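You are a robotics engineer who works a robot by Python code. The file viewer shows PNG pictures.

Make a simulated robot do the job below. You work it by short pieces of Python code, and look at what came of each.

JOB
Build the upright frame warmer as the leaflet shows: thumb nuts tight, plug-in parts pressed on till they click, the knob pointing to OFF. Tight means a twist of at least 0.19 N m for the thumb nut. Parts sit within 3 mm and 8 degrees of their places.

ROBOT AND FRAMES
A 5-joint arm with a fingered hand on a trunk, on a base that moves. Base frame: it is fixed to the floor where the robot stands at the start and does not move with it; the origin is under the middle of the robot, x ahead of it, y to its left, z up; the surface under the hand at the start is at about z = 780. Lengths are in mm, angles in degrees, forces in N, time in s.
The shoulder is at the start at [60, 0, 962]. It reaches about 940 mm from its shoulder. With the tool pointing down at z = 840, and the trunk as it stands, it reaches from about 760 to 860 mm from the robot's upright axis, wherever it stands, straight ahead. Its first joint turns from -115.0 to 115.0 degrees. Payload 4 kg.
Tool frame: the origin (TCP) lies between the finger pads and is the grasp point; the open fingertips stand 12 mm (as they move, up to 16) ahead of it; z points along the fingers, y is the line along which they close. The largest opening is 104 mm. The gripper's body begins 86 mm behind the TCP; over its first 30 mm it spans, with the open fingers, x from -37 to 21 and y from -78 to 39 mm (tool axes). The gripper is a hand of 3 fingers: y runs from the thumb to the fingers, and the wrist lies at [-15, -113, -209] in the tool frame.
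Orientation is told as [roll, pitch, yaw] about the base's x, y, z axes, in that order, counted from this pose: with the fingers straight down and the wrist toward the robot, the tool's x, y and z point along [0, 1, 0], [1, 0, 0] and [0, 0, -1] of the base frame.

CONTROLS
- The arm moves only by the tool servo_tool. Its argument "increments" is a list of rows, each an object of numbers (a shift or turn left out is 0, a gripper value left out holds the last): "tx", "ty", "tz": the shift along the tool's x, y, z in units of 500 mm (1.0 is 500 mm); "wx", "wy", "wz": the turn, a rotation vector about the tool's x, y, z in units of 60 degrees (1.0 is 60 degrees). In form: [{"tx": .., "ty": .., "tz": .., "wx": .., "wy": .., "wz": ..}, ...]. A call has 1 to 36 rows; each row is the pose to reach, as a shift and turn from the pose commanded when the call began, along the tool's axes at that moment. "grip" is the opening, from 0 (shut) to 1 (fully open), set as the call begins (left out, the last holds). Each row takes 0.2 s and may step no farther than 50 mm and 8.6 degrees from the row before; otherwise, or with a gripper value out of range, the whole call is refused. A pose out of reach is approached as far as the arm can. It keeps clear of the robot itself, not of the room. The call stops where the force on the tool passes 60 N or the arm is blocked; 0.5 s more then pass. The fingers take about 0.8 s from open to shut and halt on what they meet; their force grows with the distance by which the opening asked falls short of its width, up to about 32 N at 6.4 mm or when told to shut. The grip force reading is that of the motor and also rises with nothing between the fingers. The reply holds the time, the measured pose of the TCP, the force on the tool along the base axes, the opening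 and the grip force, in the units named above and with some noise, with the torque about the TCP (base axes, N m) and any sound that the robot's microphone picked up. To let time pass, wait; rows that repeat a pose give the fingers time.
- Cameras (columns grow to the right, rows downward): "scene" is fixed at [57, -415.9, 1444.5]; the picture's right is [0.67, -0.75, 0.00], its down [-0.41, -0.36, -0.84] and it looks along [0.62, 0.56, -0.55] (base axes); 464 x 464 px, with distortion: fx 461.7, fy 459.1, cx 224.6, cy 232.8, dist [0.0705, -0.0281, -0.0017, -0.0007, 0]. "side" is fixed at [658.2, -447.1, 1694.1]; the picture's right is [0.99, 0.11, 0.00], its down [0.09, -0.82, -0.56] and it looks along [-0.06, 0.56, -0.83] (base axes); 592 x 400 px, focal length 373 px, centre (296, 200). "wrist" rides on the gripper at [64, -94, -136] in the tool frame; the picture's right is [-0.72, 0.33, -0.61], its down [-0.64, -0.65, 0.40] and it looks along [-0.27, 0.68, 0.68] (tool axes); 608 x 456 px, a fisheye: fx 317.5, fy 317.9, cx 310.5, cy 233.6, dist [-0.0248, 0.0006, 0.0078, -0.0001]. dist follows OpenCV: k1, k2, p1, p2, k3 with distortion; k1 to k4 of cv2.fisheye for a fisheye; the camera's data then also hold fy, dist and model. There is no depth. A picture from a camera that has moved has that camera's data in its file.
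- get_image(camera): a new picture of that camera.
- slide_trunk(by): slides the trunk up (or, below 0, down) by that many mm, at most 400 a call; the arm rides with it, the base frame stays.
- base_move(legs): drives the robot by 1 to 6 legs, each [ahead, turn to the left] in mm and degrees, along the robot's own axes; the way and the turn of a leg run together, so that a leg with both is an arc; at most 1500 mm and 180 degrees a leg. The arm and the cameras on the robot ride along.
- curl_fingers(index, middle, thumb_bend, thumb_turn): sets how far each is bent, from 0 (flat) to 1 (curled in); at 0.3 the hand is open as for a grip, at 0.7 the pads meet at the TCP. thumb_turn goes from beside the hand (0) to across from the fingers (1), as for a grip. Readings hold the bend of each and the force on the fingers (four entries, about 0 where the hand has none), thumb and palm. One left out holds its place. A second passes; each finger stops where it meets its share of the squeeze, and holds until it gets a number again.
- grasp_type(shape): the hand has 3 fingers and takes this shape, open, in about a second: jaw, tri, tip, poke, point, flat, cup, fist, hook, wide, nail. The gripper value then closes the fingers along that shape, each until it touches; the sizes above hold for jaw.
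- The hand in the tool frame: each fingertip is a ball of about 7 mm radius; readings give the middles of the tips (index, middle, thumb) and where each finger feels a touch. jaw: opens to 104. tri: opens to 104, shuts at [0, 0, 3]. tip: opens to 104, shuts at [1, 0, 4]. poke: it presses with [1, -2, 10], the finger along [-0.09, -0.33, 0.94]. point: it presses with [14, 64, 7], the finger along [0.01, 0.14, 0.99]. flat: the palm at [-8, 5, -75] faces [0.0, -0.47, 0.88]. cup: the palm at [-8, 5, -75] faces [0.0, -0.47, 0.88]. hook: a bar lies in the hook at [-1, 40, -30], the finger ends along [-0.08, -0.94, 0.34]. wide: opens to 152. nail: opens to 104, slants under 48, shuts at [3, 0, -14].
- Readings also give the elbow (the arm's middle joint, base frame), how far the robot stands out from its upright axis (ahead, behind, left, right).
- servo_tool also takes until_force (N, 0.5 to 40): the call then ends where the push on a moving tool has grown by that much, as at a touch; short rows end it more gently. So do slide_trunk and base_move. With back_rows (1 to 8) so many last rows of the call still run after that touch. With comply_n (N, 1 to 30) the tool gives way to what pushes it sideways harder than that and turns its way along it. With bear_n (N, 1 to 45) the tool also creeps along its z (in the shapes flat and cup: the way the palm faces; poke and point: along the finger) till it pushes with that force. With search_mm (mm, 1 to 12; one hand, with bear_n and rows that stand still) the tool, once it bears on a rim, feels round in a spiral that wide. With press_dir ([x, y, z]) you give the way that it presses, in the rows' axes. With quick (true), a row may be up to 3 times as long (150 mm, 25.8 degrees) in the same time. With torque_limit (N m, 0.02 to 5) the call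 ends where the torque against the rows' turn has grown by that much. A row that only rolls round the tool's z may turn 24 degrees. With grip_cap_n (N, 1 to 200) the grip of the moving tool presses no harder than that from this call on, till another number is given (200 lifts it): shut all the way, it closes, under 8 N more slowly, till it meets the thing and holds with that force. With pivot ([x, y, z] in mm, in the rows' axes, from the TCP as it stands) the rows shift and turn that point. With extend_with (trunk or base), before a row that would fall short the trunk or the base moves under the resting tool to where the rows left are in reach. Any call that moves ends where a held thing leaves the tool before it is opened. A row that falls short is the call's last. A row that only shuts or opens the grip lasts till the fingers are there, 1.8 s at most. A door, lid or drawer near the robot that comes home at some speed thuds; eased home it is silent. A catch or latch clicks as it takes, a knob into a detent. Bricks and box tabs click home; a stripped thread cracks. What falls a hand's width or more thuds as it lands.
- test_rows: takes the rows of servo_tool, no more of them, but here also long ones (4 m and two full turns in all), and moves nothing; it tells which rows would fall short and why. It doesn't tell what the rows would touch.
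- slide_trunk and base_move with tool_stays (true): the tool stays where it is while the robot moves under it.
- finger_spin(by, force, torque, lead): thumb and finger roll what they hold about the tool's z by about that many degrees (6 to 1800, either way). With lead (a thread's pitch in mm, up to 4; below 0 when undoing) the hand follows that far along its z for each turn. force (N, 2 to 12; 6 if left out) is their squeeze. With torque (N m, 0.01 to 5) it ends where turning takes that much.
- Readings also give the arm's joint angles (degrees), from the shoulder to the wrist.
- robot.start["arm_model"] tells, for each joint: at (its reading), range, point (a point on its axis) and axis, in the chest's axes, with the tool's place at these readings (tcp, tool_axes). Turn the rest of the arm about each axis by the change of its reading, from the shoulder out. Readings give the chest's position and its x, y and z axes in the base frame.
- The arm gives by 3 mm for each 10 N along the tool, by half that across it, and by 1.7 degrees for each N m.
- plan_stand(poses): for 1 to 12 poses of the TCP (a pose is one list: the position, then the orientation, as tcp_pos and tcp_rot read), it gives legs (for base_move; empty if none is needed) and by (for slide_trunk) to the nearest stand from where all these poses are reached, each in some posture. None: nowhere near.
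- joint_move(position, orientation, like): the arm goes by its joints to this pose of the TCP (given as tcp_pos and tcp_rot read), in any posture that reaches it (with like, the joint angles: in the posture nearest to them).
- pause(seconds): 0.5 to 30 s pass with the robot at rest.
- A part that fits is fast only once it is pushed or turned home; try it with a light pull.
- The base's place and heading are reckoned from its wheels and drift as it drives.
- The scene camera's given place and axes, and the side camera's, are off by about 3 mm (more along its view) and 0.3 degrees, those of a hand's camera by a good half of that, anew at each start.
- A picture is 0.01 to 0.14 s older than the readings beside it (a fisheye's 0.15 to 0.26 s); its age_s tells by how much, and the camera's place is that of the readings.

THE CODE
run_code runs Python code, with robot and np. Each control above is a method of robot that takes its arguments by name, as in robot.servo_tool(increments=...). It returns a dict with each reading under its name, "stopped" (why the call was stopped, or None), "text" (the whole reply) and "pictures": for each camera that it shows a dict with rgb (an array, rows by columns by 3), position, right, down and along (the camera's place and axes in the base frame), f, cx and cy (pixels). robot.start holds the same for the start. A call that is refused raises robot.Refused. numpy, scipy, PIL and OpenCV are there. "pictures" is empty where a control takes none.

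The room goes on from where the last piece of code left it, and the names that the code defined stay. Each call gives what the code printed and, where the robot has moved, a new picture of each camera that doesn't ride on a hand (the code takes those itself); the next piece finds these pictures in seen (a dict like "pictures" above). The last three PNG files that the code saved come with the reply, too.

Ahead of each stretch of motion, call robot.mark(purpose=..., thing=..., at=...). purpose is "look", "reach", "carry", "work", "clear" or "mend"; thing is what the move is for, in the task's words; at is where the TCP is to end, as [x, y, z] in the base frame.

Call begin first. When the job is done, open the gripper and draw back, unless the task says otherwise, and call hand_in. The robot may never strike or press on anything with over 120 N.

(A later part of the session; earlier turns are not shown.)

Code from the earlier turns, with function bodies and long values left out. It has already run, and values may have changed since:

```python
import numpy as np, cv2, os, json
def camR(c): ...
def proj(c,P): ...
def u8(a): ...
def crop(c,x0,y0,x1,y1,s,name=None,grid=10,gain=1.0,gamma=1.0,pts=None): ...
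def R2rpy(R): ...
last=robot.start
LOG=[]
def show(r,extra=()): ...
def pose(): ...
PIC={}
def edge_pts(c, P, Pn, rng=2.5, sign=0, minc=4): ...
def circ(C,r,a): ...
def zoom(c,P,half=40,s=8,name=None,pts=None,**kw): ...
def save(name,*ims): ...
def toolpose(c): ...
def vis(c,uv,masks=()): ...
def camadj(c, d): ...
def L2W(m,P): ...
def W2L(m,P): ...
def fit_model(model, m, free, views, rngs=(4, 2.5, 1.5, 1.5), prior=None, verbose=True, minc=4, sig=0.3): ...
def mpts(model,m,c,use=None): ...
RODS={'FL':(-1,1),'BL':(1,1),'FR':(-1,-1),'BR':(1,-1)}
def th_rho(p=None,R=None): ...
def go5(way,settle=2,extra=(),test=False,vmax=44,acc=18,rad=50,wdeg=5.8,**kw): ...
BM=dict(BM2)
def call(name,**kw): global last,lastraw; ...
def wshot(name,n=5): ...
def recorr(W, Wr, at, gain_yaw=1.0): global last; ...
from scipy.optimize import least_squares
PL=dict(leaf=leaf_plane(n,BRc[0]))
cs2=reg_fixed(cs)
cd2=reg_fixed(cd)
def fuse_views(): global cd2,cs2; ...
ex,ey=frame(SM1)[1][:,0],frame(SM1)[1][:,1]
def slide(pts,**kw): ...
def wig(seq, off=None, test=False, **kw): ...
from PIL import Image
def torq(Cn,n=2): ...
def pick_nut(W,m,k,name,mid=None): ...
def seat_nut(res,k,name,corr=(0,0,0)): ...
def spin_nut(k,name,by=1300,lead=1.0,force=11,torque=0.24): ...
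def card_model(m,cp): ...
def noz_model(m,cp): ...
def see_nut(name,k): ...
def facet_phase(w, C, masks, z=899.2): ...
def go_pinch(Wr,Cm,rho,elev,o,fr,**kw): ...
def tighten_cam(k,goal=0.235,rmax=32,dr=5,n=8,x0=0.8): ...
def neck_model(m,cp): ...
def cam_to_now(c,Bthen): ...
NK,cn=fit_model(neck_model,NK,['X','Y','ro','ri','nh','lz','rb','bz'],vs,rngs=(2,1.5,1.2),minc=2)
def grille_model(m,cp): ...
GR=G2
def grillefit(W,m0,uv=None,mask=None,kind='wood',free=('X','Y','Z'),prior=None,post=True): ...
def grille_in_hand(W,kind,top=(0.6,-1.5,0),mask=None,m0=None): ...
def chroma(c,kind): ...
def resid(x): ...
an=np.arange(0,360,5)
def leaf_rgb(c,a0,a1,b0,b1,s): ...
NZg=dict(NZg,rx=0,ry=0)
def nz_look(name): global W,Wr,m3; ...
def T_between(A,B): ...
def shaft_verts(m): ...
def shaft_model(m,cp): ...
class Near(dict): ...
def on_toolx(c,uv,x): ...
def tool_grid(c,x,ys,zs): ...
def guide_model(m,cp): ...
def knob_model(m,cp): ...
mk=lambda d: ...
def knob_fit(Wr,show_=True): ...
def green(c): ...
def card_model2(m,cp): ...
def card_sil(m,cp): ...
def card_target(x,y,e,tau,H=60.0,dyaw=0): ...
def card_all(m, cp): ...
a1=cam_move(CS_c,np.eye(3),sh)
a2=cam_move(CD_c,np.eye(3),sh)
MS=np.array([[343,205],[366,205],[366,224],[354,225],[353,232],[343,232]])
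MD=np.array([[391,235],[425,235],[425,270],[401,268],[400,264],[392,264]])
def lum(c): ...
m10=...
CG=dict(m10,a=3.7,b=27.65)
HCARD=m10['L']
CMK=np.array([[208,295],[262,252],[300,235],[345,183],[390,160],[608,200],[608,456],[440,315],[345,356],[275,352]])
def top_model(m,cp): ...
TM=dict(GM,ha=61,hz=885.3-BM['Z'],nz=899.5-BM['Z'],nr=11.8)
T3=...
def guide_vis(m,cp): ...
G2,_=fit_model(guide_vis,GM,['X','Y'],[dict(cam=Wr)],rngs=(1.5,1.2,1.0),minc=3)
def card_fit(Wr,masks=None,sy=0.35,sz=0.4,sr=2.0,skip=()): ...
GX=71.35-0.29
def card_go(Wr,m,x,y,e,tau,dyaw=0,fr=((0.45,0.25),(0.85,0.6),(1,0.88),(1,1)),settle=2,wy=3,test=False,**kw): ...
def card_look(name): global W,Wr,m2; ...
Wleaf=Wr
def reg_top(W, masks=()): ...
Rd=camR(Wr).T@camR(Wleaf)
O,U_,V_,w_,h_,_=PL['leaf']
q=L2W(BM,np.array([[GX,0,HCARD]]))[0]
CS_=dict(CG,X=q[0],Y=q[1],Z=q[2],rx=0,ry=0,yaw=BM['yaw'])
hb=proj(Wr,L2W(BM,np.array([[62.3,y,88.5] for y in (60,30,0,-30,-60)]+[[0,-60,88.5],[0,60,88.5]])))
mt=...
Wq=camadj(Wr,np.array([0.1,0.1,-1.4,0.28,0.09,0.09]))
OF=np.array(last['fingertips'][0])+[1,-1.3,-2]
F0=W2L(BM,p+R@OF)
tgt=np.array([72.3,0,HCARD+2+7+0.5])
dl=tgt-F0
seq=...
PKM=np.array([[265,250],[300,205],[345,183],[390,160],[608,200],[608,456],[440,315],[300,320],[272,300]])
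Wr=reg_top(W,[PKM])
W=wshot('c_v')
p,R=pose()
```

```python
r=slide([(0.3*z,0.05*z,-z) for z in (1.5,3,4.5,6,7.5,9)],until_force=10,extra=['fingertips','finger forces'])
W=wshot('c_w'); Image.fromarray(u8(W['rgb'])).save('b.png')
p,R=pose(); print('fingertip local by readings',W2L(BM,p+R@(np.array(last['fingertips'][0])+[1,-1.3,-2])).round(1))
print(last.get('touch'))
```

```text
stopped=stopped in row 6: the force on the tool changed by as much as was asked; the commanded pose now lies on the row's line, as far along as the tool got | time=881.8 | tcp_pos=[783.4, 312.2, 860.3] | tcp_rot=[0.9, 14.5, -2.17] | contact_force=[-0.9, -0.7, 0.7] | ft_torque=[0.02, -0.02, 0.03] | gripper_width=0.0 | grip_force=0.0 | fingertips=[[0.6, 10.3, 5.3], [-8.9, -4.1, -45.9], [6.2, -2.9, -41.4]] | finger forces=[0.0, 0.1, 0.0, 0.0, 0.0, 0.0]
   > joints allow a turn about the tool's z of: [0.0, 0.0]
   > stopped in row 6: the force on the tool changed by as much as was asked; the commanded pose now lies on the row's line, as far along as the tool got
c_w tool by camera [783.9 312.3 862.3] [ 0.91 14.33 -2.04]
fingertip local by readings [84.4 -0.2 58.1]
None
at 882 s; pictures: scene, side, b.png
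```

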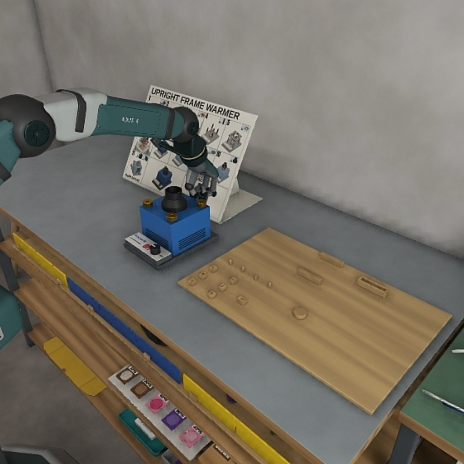

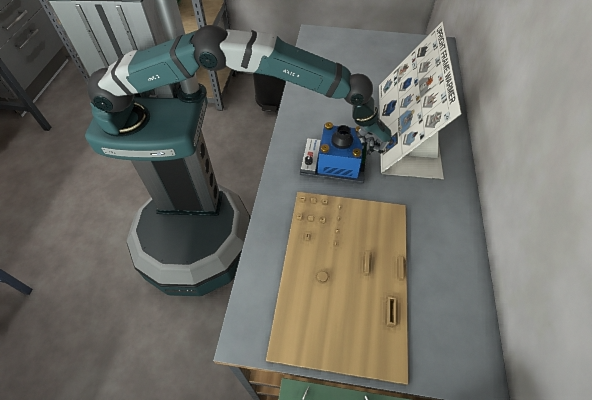

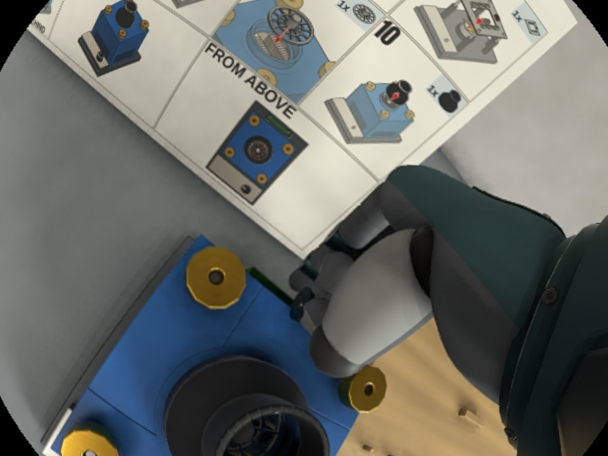

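```python
for i in range(22,32):
    n,kw,r=LOG[i]; print(i,n,{k:v for k,v in kw.items() if k not in('increments','press_dir')},len(kw.get('increments',[])),r.get('tcp_pos'),r.get('contact_force'),r.get('stopped'))
ims=[]
for k in ('c_u','c_v','c_w'):
    c=PIC[k]; q=L2W(BM,np.array([[74,26,50]]))[0]; ims.append(zoom(c,q,half=20,s=16,gamma=0.5))
save('a.png',*ims)
# the card's height again, from the fixed cameras alone with its width free
for sel in ((2,4),(3,5)):
    mm,_=fit_model(card_all,m10,['X','Y','Z','yaw','rx','ry','L','b','a'],[dict(vs_,st=1.5) for vs_ in [dict(cam=(a1,green(a1),a2,green(a2))[i-2],masks=[MS if i<4 else MD],use=('sil',),sr=0.02,rs=0.8) for i in sel]],rngs=(2,1.5,1.2,1.2))
```

```text
22 servo_tool {} 5 [743.6, -206.7, 813.4] [0.0, -0.2, -0.2] None
23 pause {'seconds': 1.0} 0 [743.6, -206.7, 813.5] [-0.1, 0.4, 0.0] None
24 servo_tool {} 21 [692.7, 342.6, 879.5] [0.4, 0.5, 0.2] None
25 servo_tool {'until_force': 3} 14 [693.7, 342.6, 864.0] [-0.3, -0.5, 2.8] stopped in row 9: the force on the tool changed by as much as was asked; the commanded pose now lies on the row's line, as far along as the tool got
26 servo_tool {'until_force': 11} 13 [694.9, 343.1, 864.8] [0.0, 0.4, 2.9] stopped in row 7: the force on the tool changed by as much as was asked; the commanded pose now lies on the row's line, as far along as the tool got
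27 servo_tool {'bear_n': 20, 'search_mm': 2.5} 3 [695.4, 347.6, 861.7] [-1.9, -1.3, 7.0] None
28 servo_tool {'bear_n': 6} 7 [697.4, 345.6, 862.6] [-3.6, 2.5, 6.0] None
29 servo_tool {'bear_n': 6} 9 [701.9, 343.4, 854.4] [-0.3, 2.4, 1.7] None
30 servo_tool {'until_force': 24} 10 [702.9, 342.1, 851.9] [-0.9, -0.5, 24.2] None
31 servo_tool {} 6 [701.5, 336.9, 927.8] [-0.1, 0.6, -0.4] stopped in row 6: the held thing left the tool; the commanded pose is now the measured one
{'X': '847.77±2.56', 'Y': '-61.97±1.91', 'Z': '930.85±2.71', 'yaw': '0.66±1.48', 'rx': '-0.07±1.15', 'ry': '10.84±1.98', 'L': '59.78±0.99', 'b': '27.98±0.41', 'a': '3.79±0.70'}
  view n 52 med 0.1 adj [ 0.03 -0.1  -0.08 -0.    0.   -0.  ]
  view n 35 med 0.08 adj [-0.03  0.1   0.08  0.    0.    0.  ]
{'X': '847.10±2.77', 'Y': '-62.09±1.97', 'Z': '930.84±2.74', 'yaw': '0.19±1.51', 'rx': '-0.02±1.23', 'ry': '10.06±2.32', 'L': '58.97±0.97', 'b': '27.46±0.41', 'a': '3.64±0.69'}
  view n 53 med 0.06 adj [ 0.02  0.02 -0.04 -0.    0.   -0.  ]
  view n 34 med 0.06 adj [-0.02 -0.02  0.04  0.    0.    0.  ]
at 882 s; pictures: a.png
```

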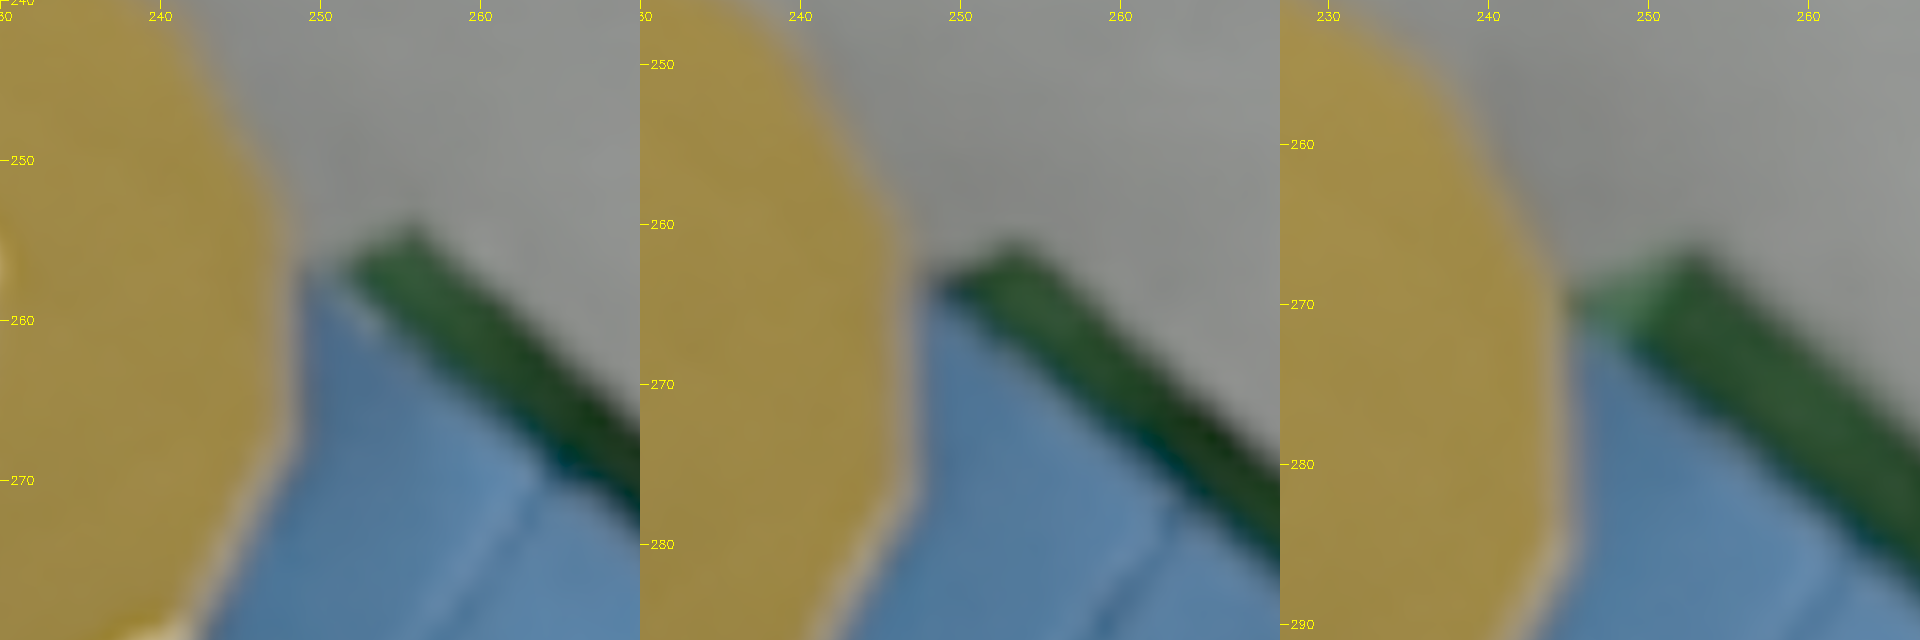

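```python
robot.mark(purpose='clear',thing='card',at=[600,270,1000])
p=pose()[0]; t0=th_rho()
way=[[p[0]+10,p[1],p[2]+6,*t0],[p[0]+16,p[1]-2,p[2]+45,*t0],[p[0]+10,p[1]-8,965,t0[0]+3,0]]
Q=go5(way,test=True,acc=10,rad=10); print(Q.round(1))
r=go5(way,acc=10,rad=10,extra=['fingertips','finger forces'])
W=wshot('end1'); Image.fromarray(u8(W['rgb'])).resize((1216,912),Image.BICUBIC).save('b.png')
```

```text
9 every row is in reach
fingertips at the last pose, as now bent (base frame): [[785.0, 323.0, 960.0], [787.0, 313.0, 1012.0], [787.0, 328.0, 1006.0]]
[[787.8 312.2 863.   22.5   2.4]
 [794.7 311.8 874.9  22.5   2.4]
 [798.2 310.6 897.5  22.5   2.4]
 [797.3 308.1 925.8  23.5   1.6]
 [795.2 306.  947.2  24.6   0.7]
 [793.9 304.7 960.2  25.3   0.2]
 [793.4 304.2 965.   25.5   0. ]]
stopped=None | time=883.9 | tcp_pos=[794.2, 303.9, 964.8] | tcp_rot=[0.0, 11.4, -0.57] | contact_force=[-0.6, -0.1, -0.5] | ft_torque=[-0.02, 0.01, -0.01] | gripper_width=0.0 | grip_force=0.0 | fingertips=[[2.2, 0.0, 2.9], [-8.9, -4.1, -45.9], [6.2, -2.9, -41.4]] | finger forces=[0.0, 0.1, 0.0, 0.0, 0.0, 0.0]
   > mean force: [0.14, -0.03, -0.22]
   > joints allow a turn about the tool's z of: [0.0, 0.0]
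end1 tool by camera [793.8 302.1 965.6] [ 0.02 11.51 -0.65]
at 884 s; pictures: scene, side, b.png
```

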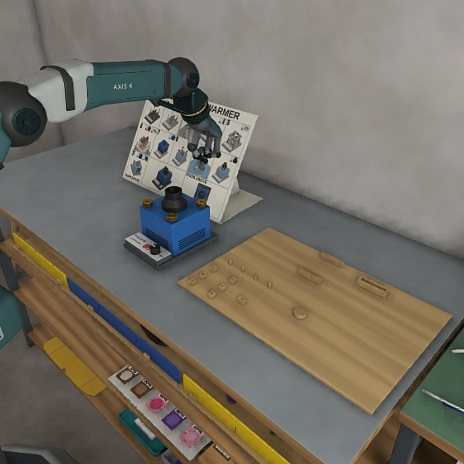

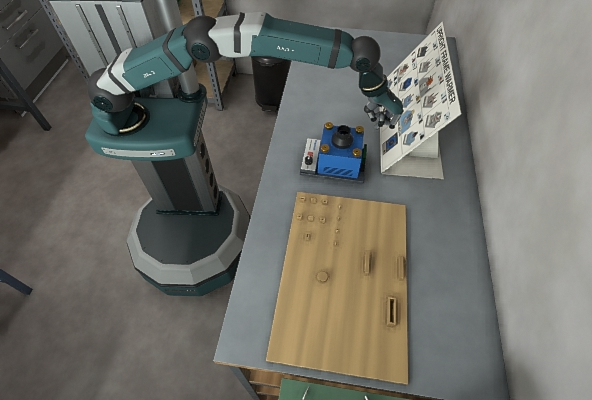

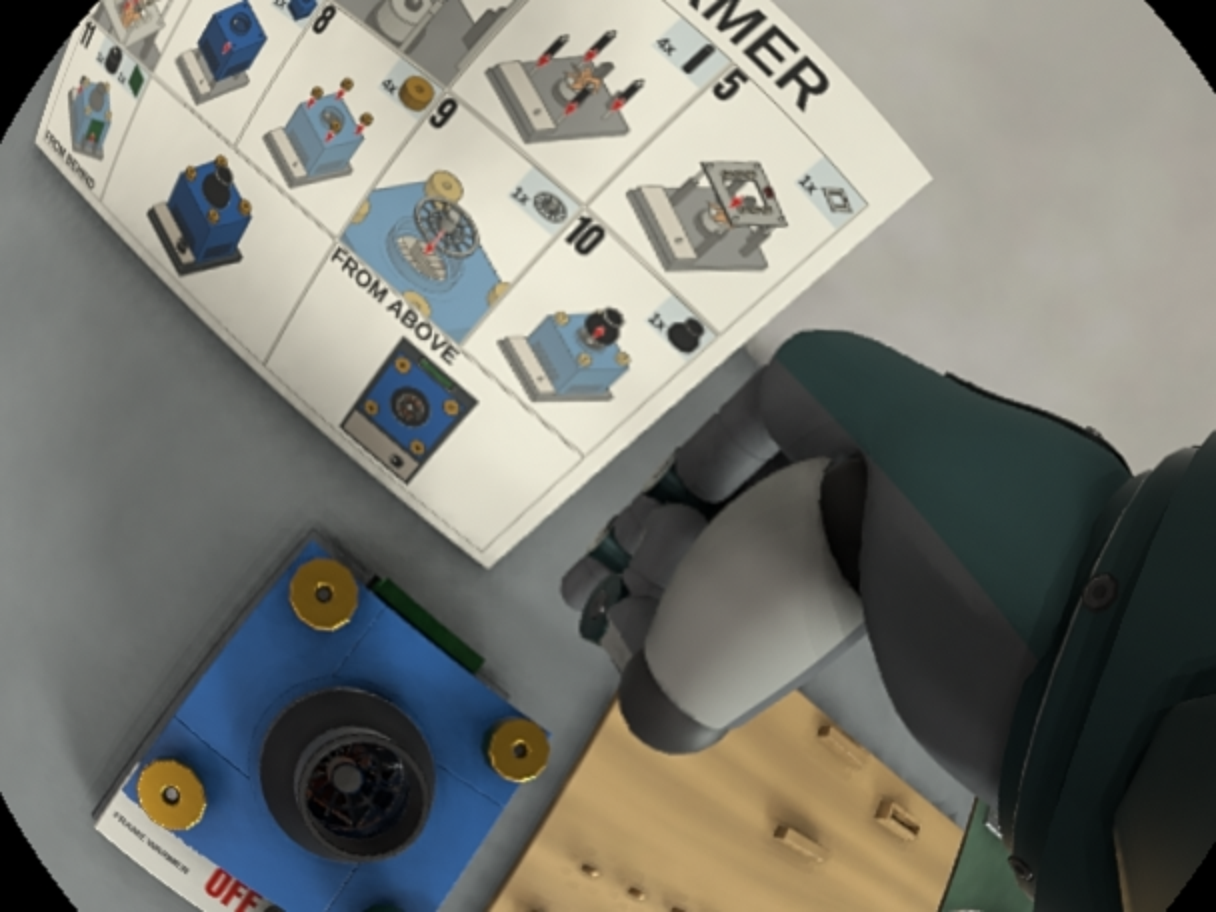

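```python
Wr=camadj(reg_top(W,[PKM]),np.array([0.1,0.1,-1.4,0.28,0.09,0.09])); print(toolpose(Wr)[0].round(1))
hb=proj(Wr,L2W(BM,np.array([[62.3,y,88.5] for y in (60,30,0,-30,-60)]+[[0,-60,88.5],[0,60,88.5]])))
mt,_=fit_model(card_all,CS_,['X','Y','Z','yaw'],[dict(cam=Wr,masks=[hb],use=('sil',)),dict(cam=green(Wr),masks=[hb],use=('sil',))],rngs=(3,2,1.5,1.2),prior={'X':(CS_['X'],0.7),'Y':(CS_['Y'],0.5)})
print('card top local',W2L(BM,np.array([mt['X'],mt['Y'],mt['Z']])).round(2))
mg=dict(GR,X=NK['X'],Y=NK['Y'],Z=886.5,rx=0,ry=0)
a=zoom(Wr,L2W(BM,np.array([[71,0,58]]))[0],half=40,s=11,gamma=0.55,pts=np.vstack([mpts(card_all,CS_,Wr,use=('sil1','sil0','in1','in0')),mpts(guide_vis,G2,Wr)]))
b=zoom(Wr,[NK['X'],NK['Y'],905],half=50,s=9,gamma=0.5,pts=np.vstack([L2W(mg,circ([0,0,10.2],5.8,an[::3])),mpts(noz_model,dict(NZg,X=NK['X'],Y=NK['Y'],Z=885.3,rx=0,ry=0),Wr)]))
save('a.png',a,b)
fuse_views(); save('b.png',zoom(cs2,[700,320,850],half=70,s=7,pts=mpts(top_model,TM,cs2)),zoom(cd2,[700,320,850],half=55,s=9,pts=mpts(top_model,TM,cd2)))
```

```text
reg_top n 110 med 0.28 tool [793.22 304.39 968.56] [-0.12 11.5  -0.65]
[793.3 304.5 967.2]
{'X': '778.66±0.34', 'Y': '314.80±0.30', 'Z': '854.24±1.50', 'yaw': '-3.88±0.56'}
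  view n 22 med 0.56 adj [0. 0. 0. 0. 0. 0.]
  view n 24 med 0.14 adj [0. 0. 0. 0. 0. 0.]
card top local [71.7   0.23 57.45]
at 884 s; pictures: a.png, b.png
```

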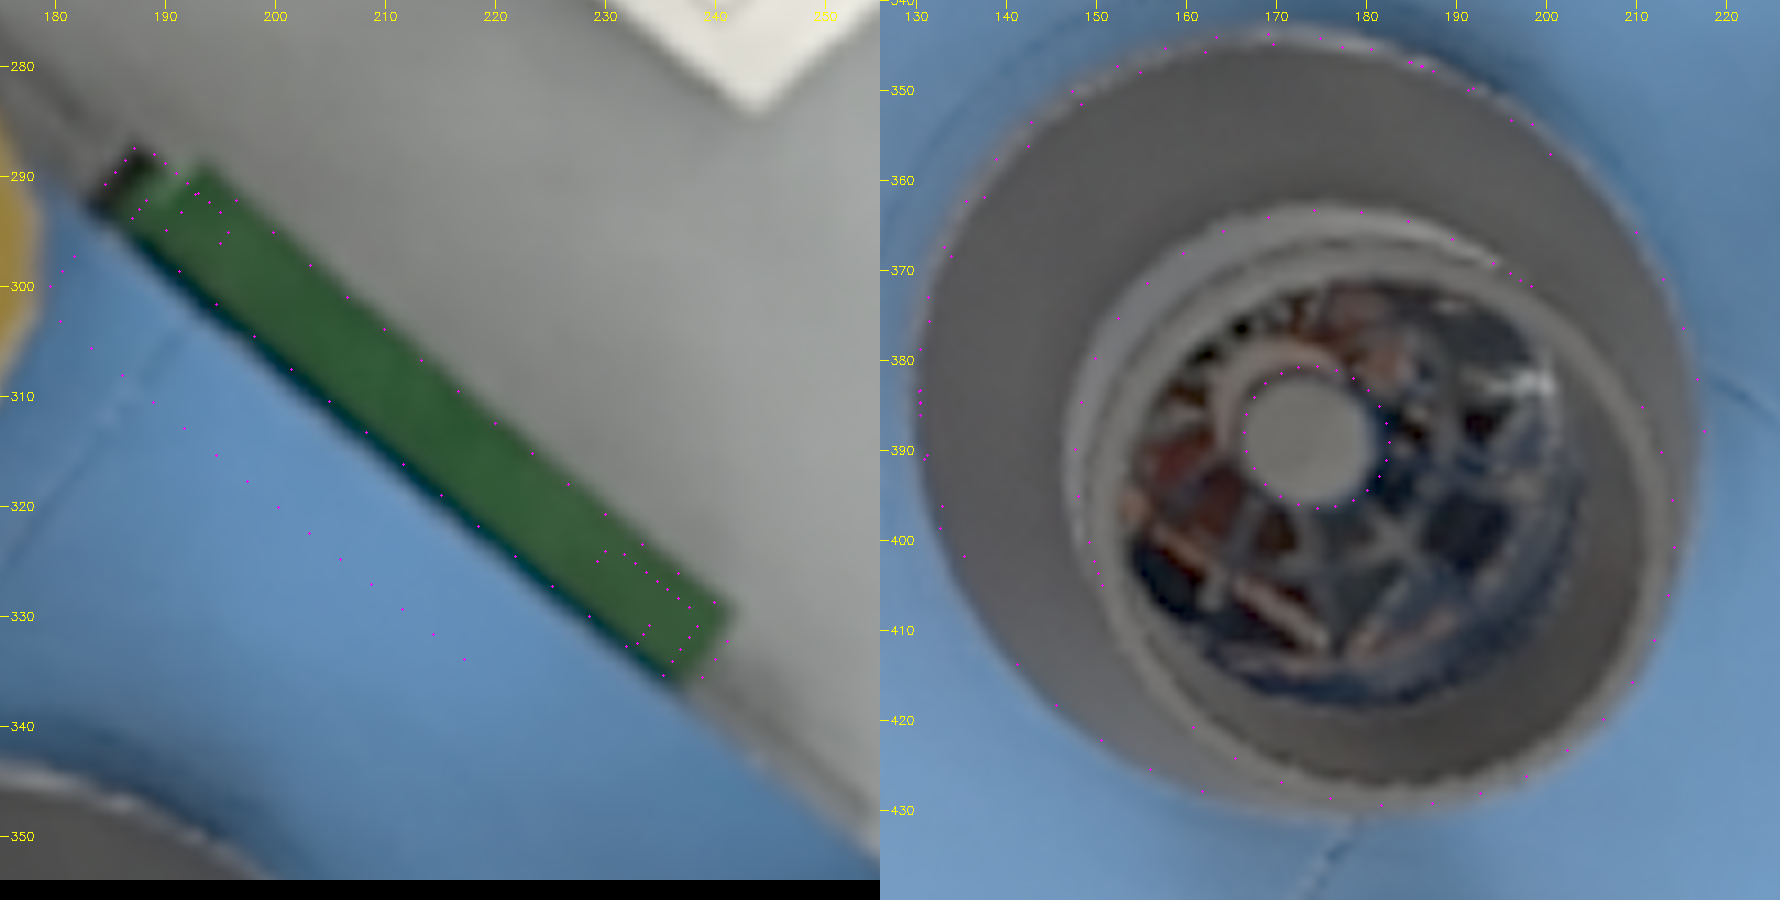

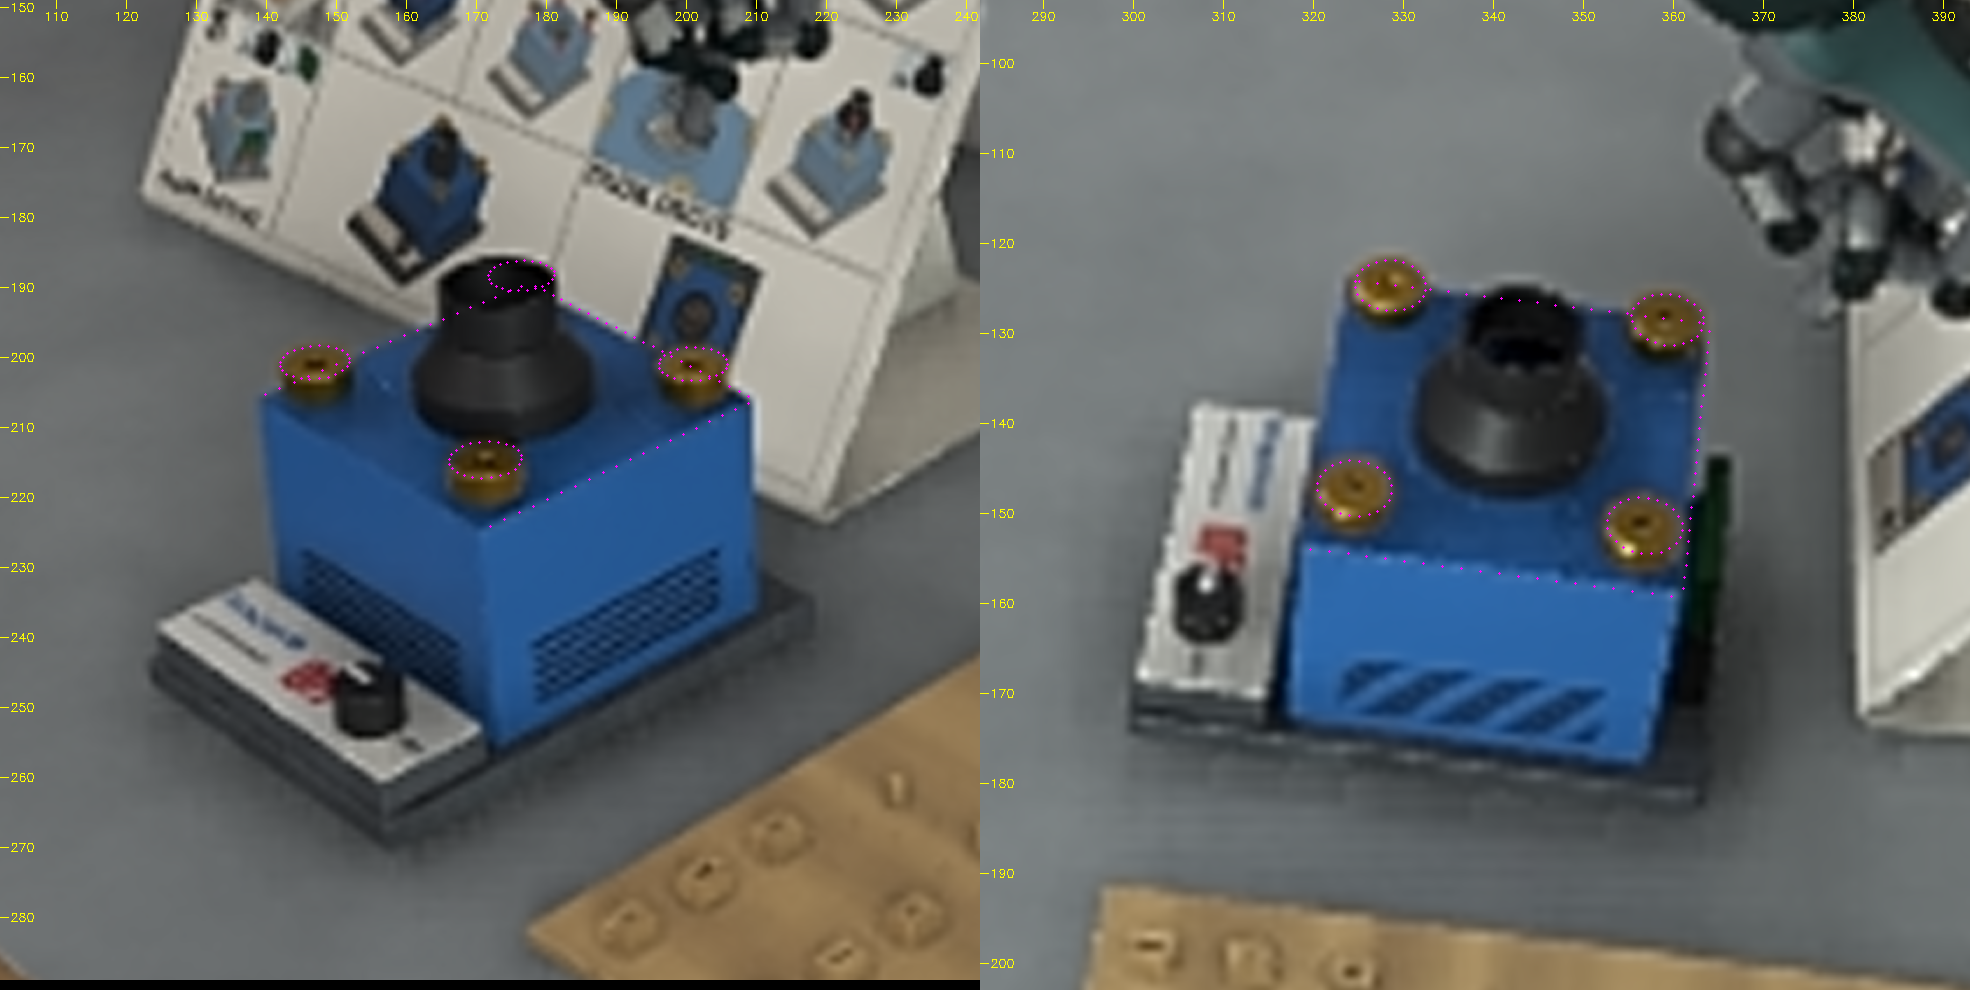

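```python
robot.mark(purpose='clear',thing='frame warmer',at=[560,290,1020])
way=[[740,300,1000,30,0],[560,290,1020,37,0]]
go5(way,test=True)
r=go5(way,settle=0)
r=call('grasp_type',shape='jaw'); show(r,['fingertips'])
W=wshot('end2'); Image.fromarray(u8(W['rgb'])).resize((1216,912),Image.BICUBIC).save('b.png')
```

```text
11 every row is in reach
fingertips at the last pose, as now bent (base frame): [[548.0, 306.0, 1018.0], [543.0, 295.0, 1068.0], [545.0, 310.0, 1062.0]]
stopped=None | time=886.2 | tcp_pos=[558.7, 290.9, 1020.4] | tcp_rot=[0.2, 0.0, -2.97] | contact_force=[0.2, -0.3, 0.9] | ft_torque=[0.0, 0.03, 0.0] | gripper_width=0.0 | grip_force=0.1
   > joints allow a turn about the tool's z of: [0.0, 0.0]
stopped=None | time=887.1 | tcp_pos=[559.0, 291.0, 1020.4] | tcp_rot=[0.2, 0.1, -2.97] | contact_force=[1.2, -0.2, 0.4] | ft_torque=[0.03, 0.05, 0.01] | gripper_width=94.3 | grip_force=0.0 | fingertips=[[6.0, 58.3, 3.7], [-10.9, 54.5, 4.9], [-0.8, -56.3, 2.2]]
end2 tool by camera [ 559.1  289.2 1021.9] [ 0.26  0.01 -2.76]
at 887 s; pictures: scene, side, b.png
```

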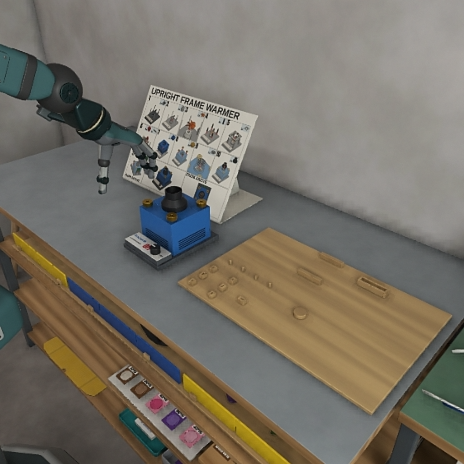

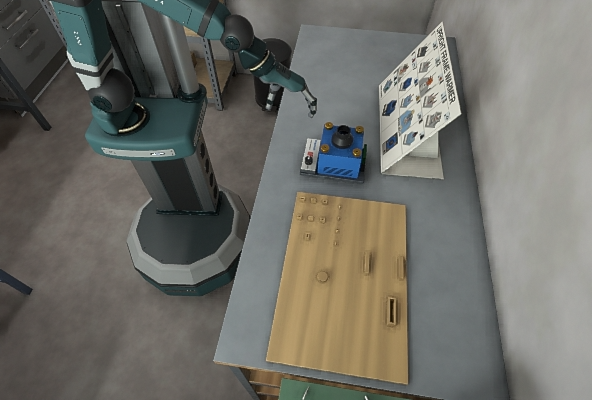

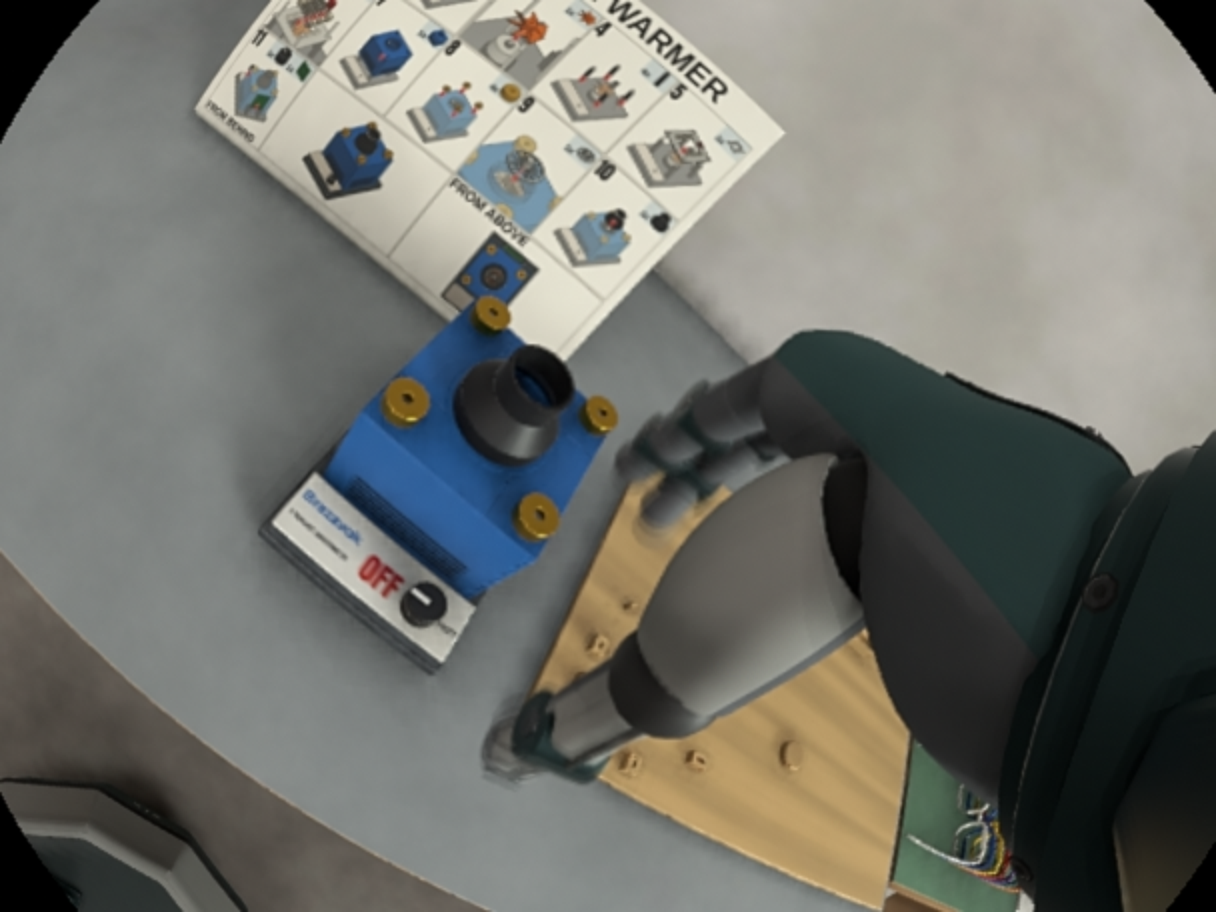

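Request:
hand_in()

```text
Handed in.
```

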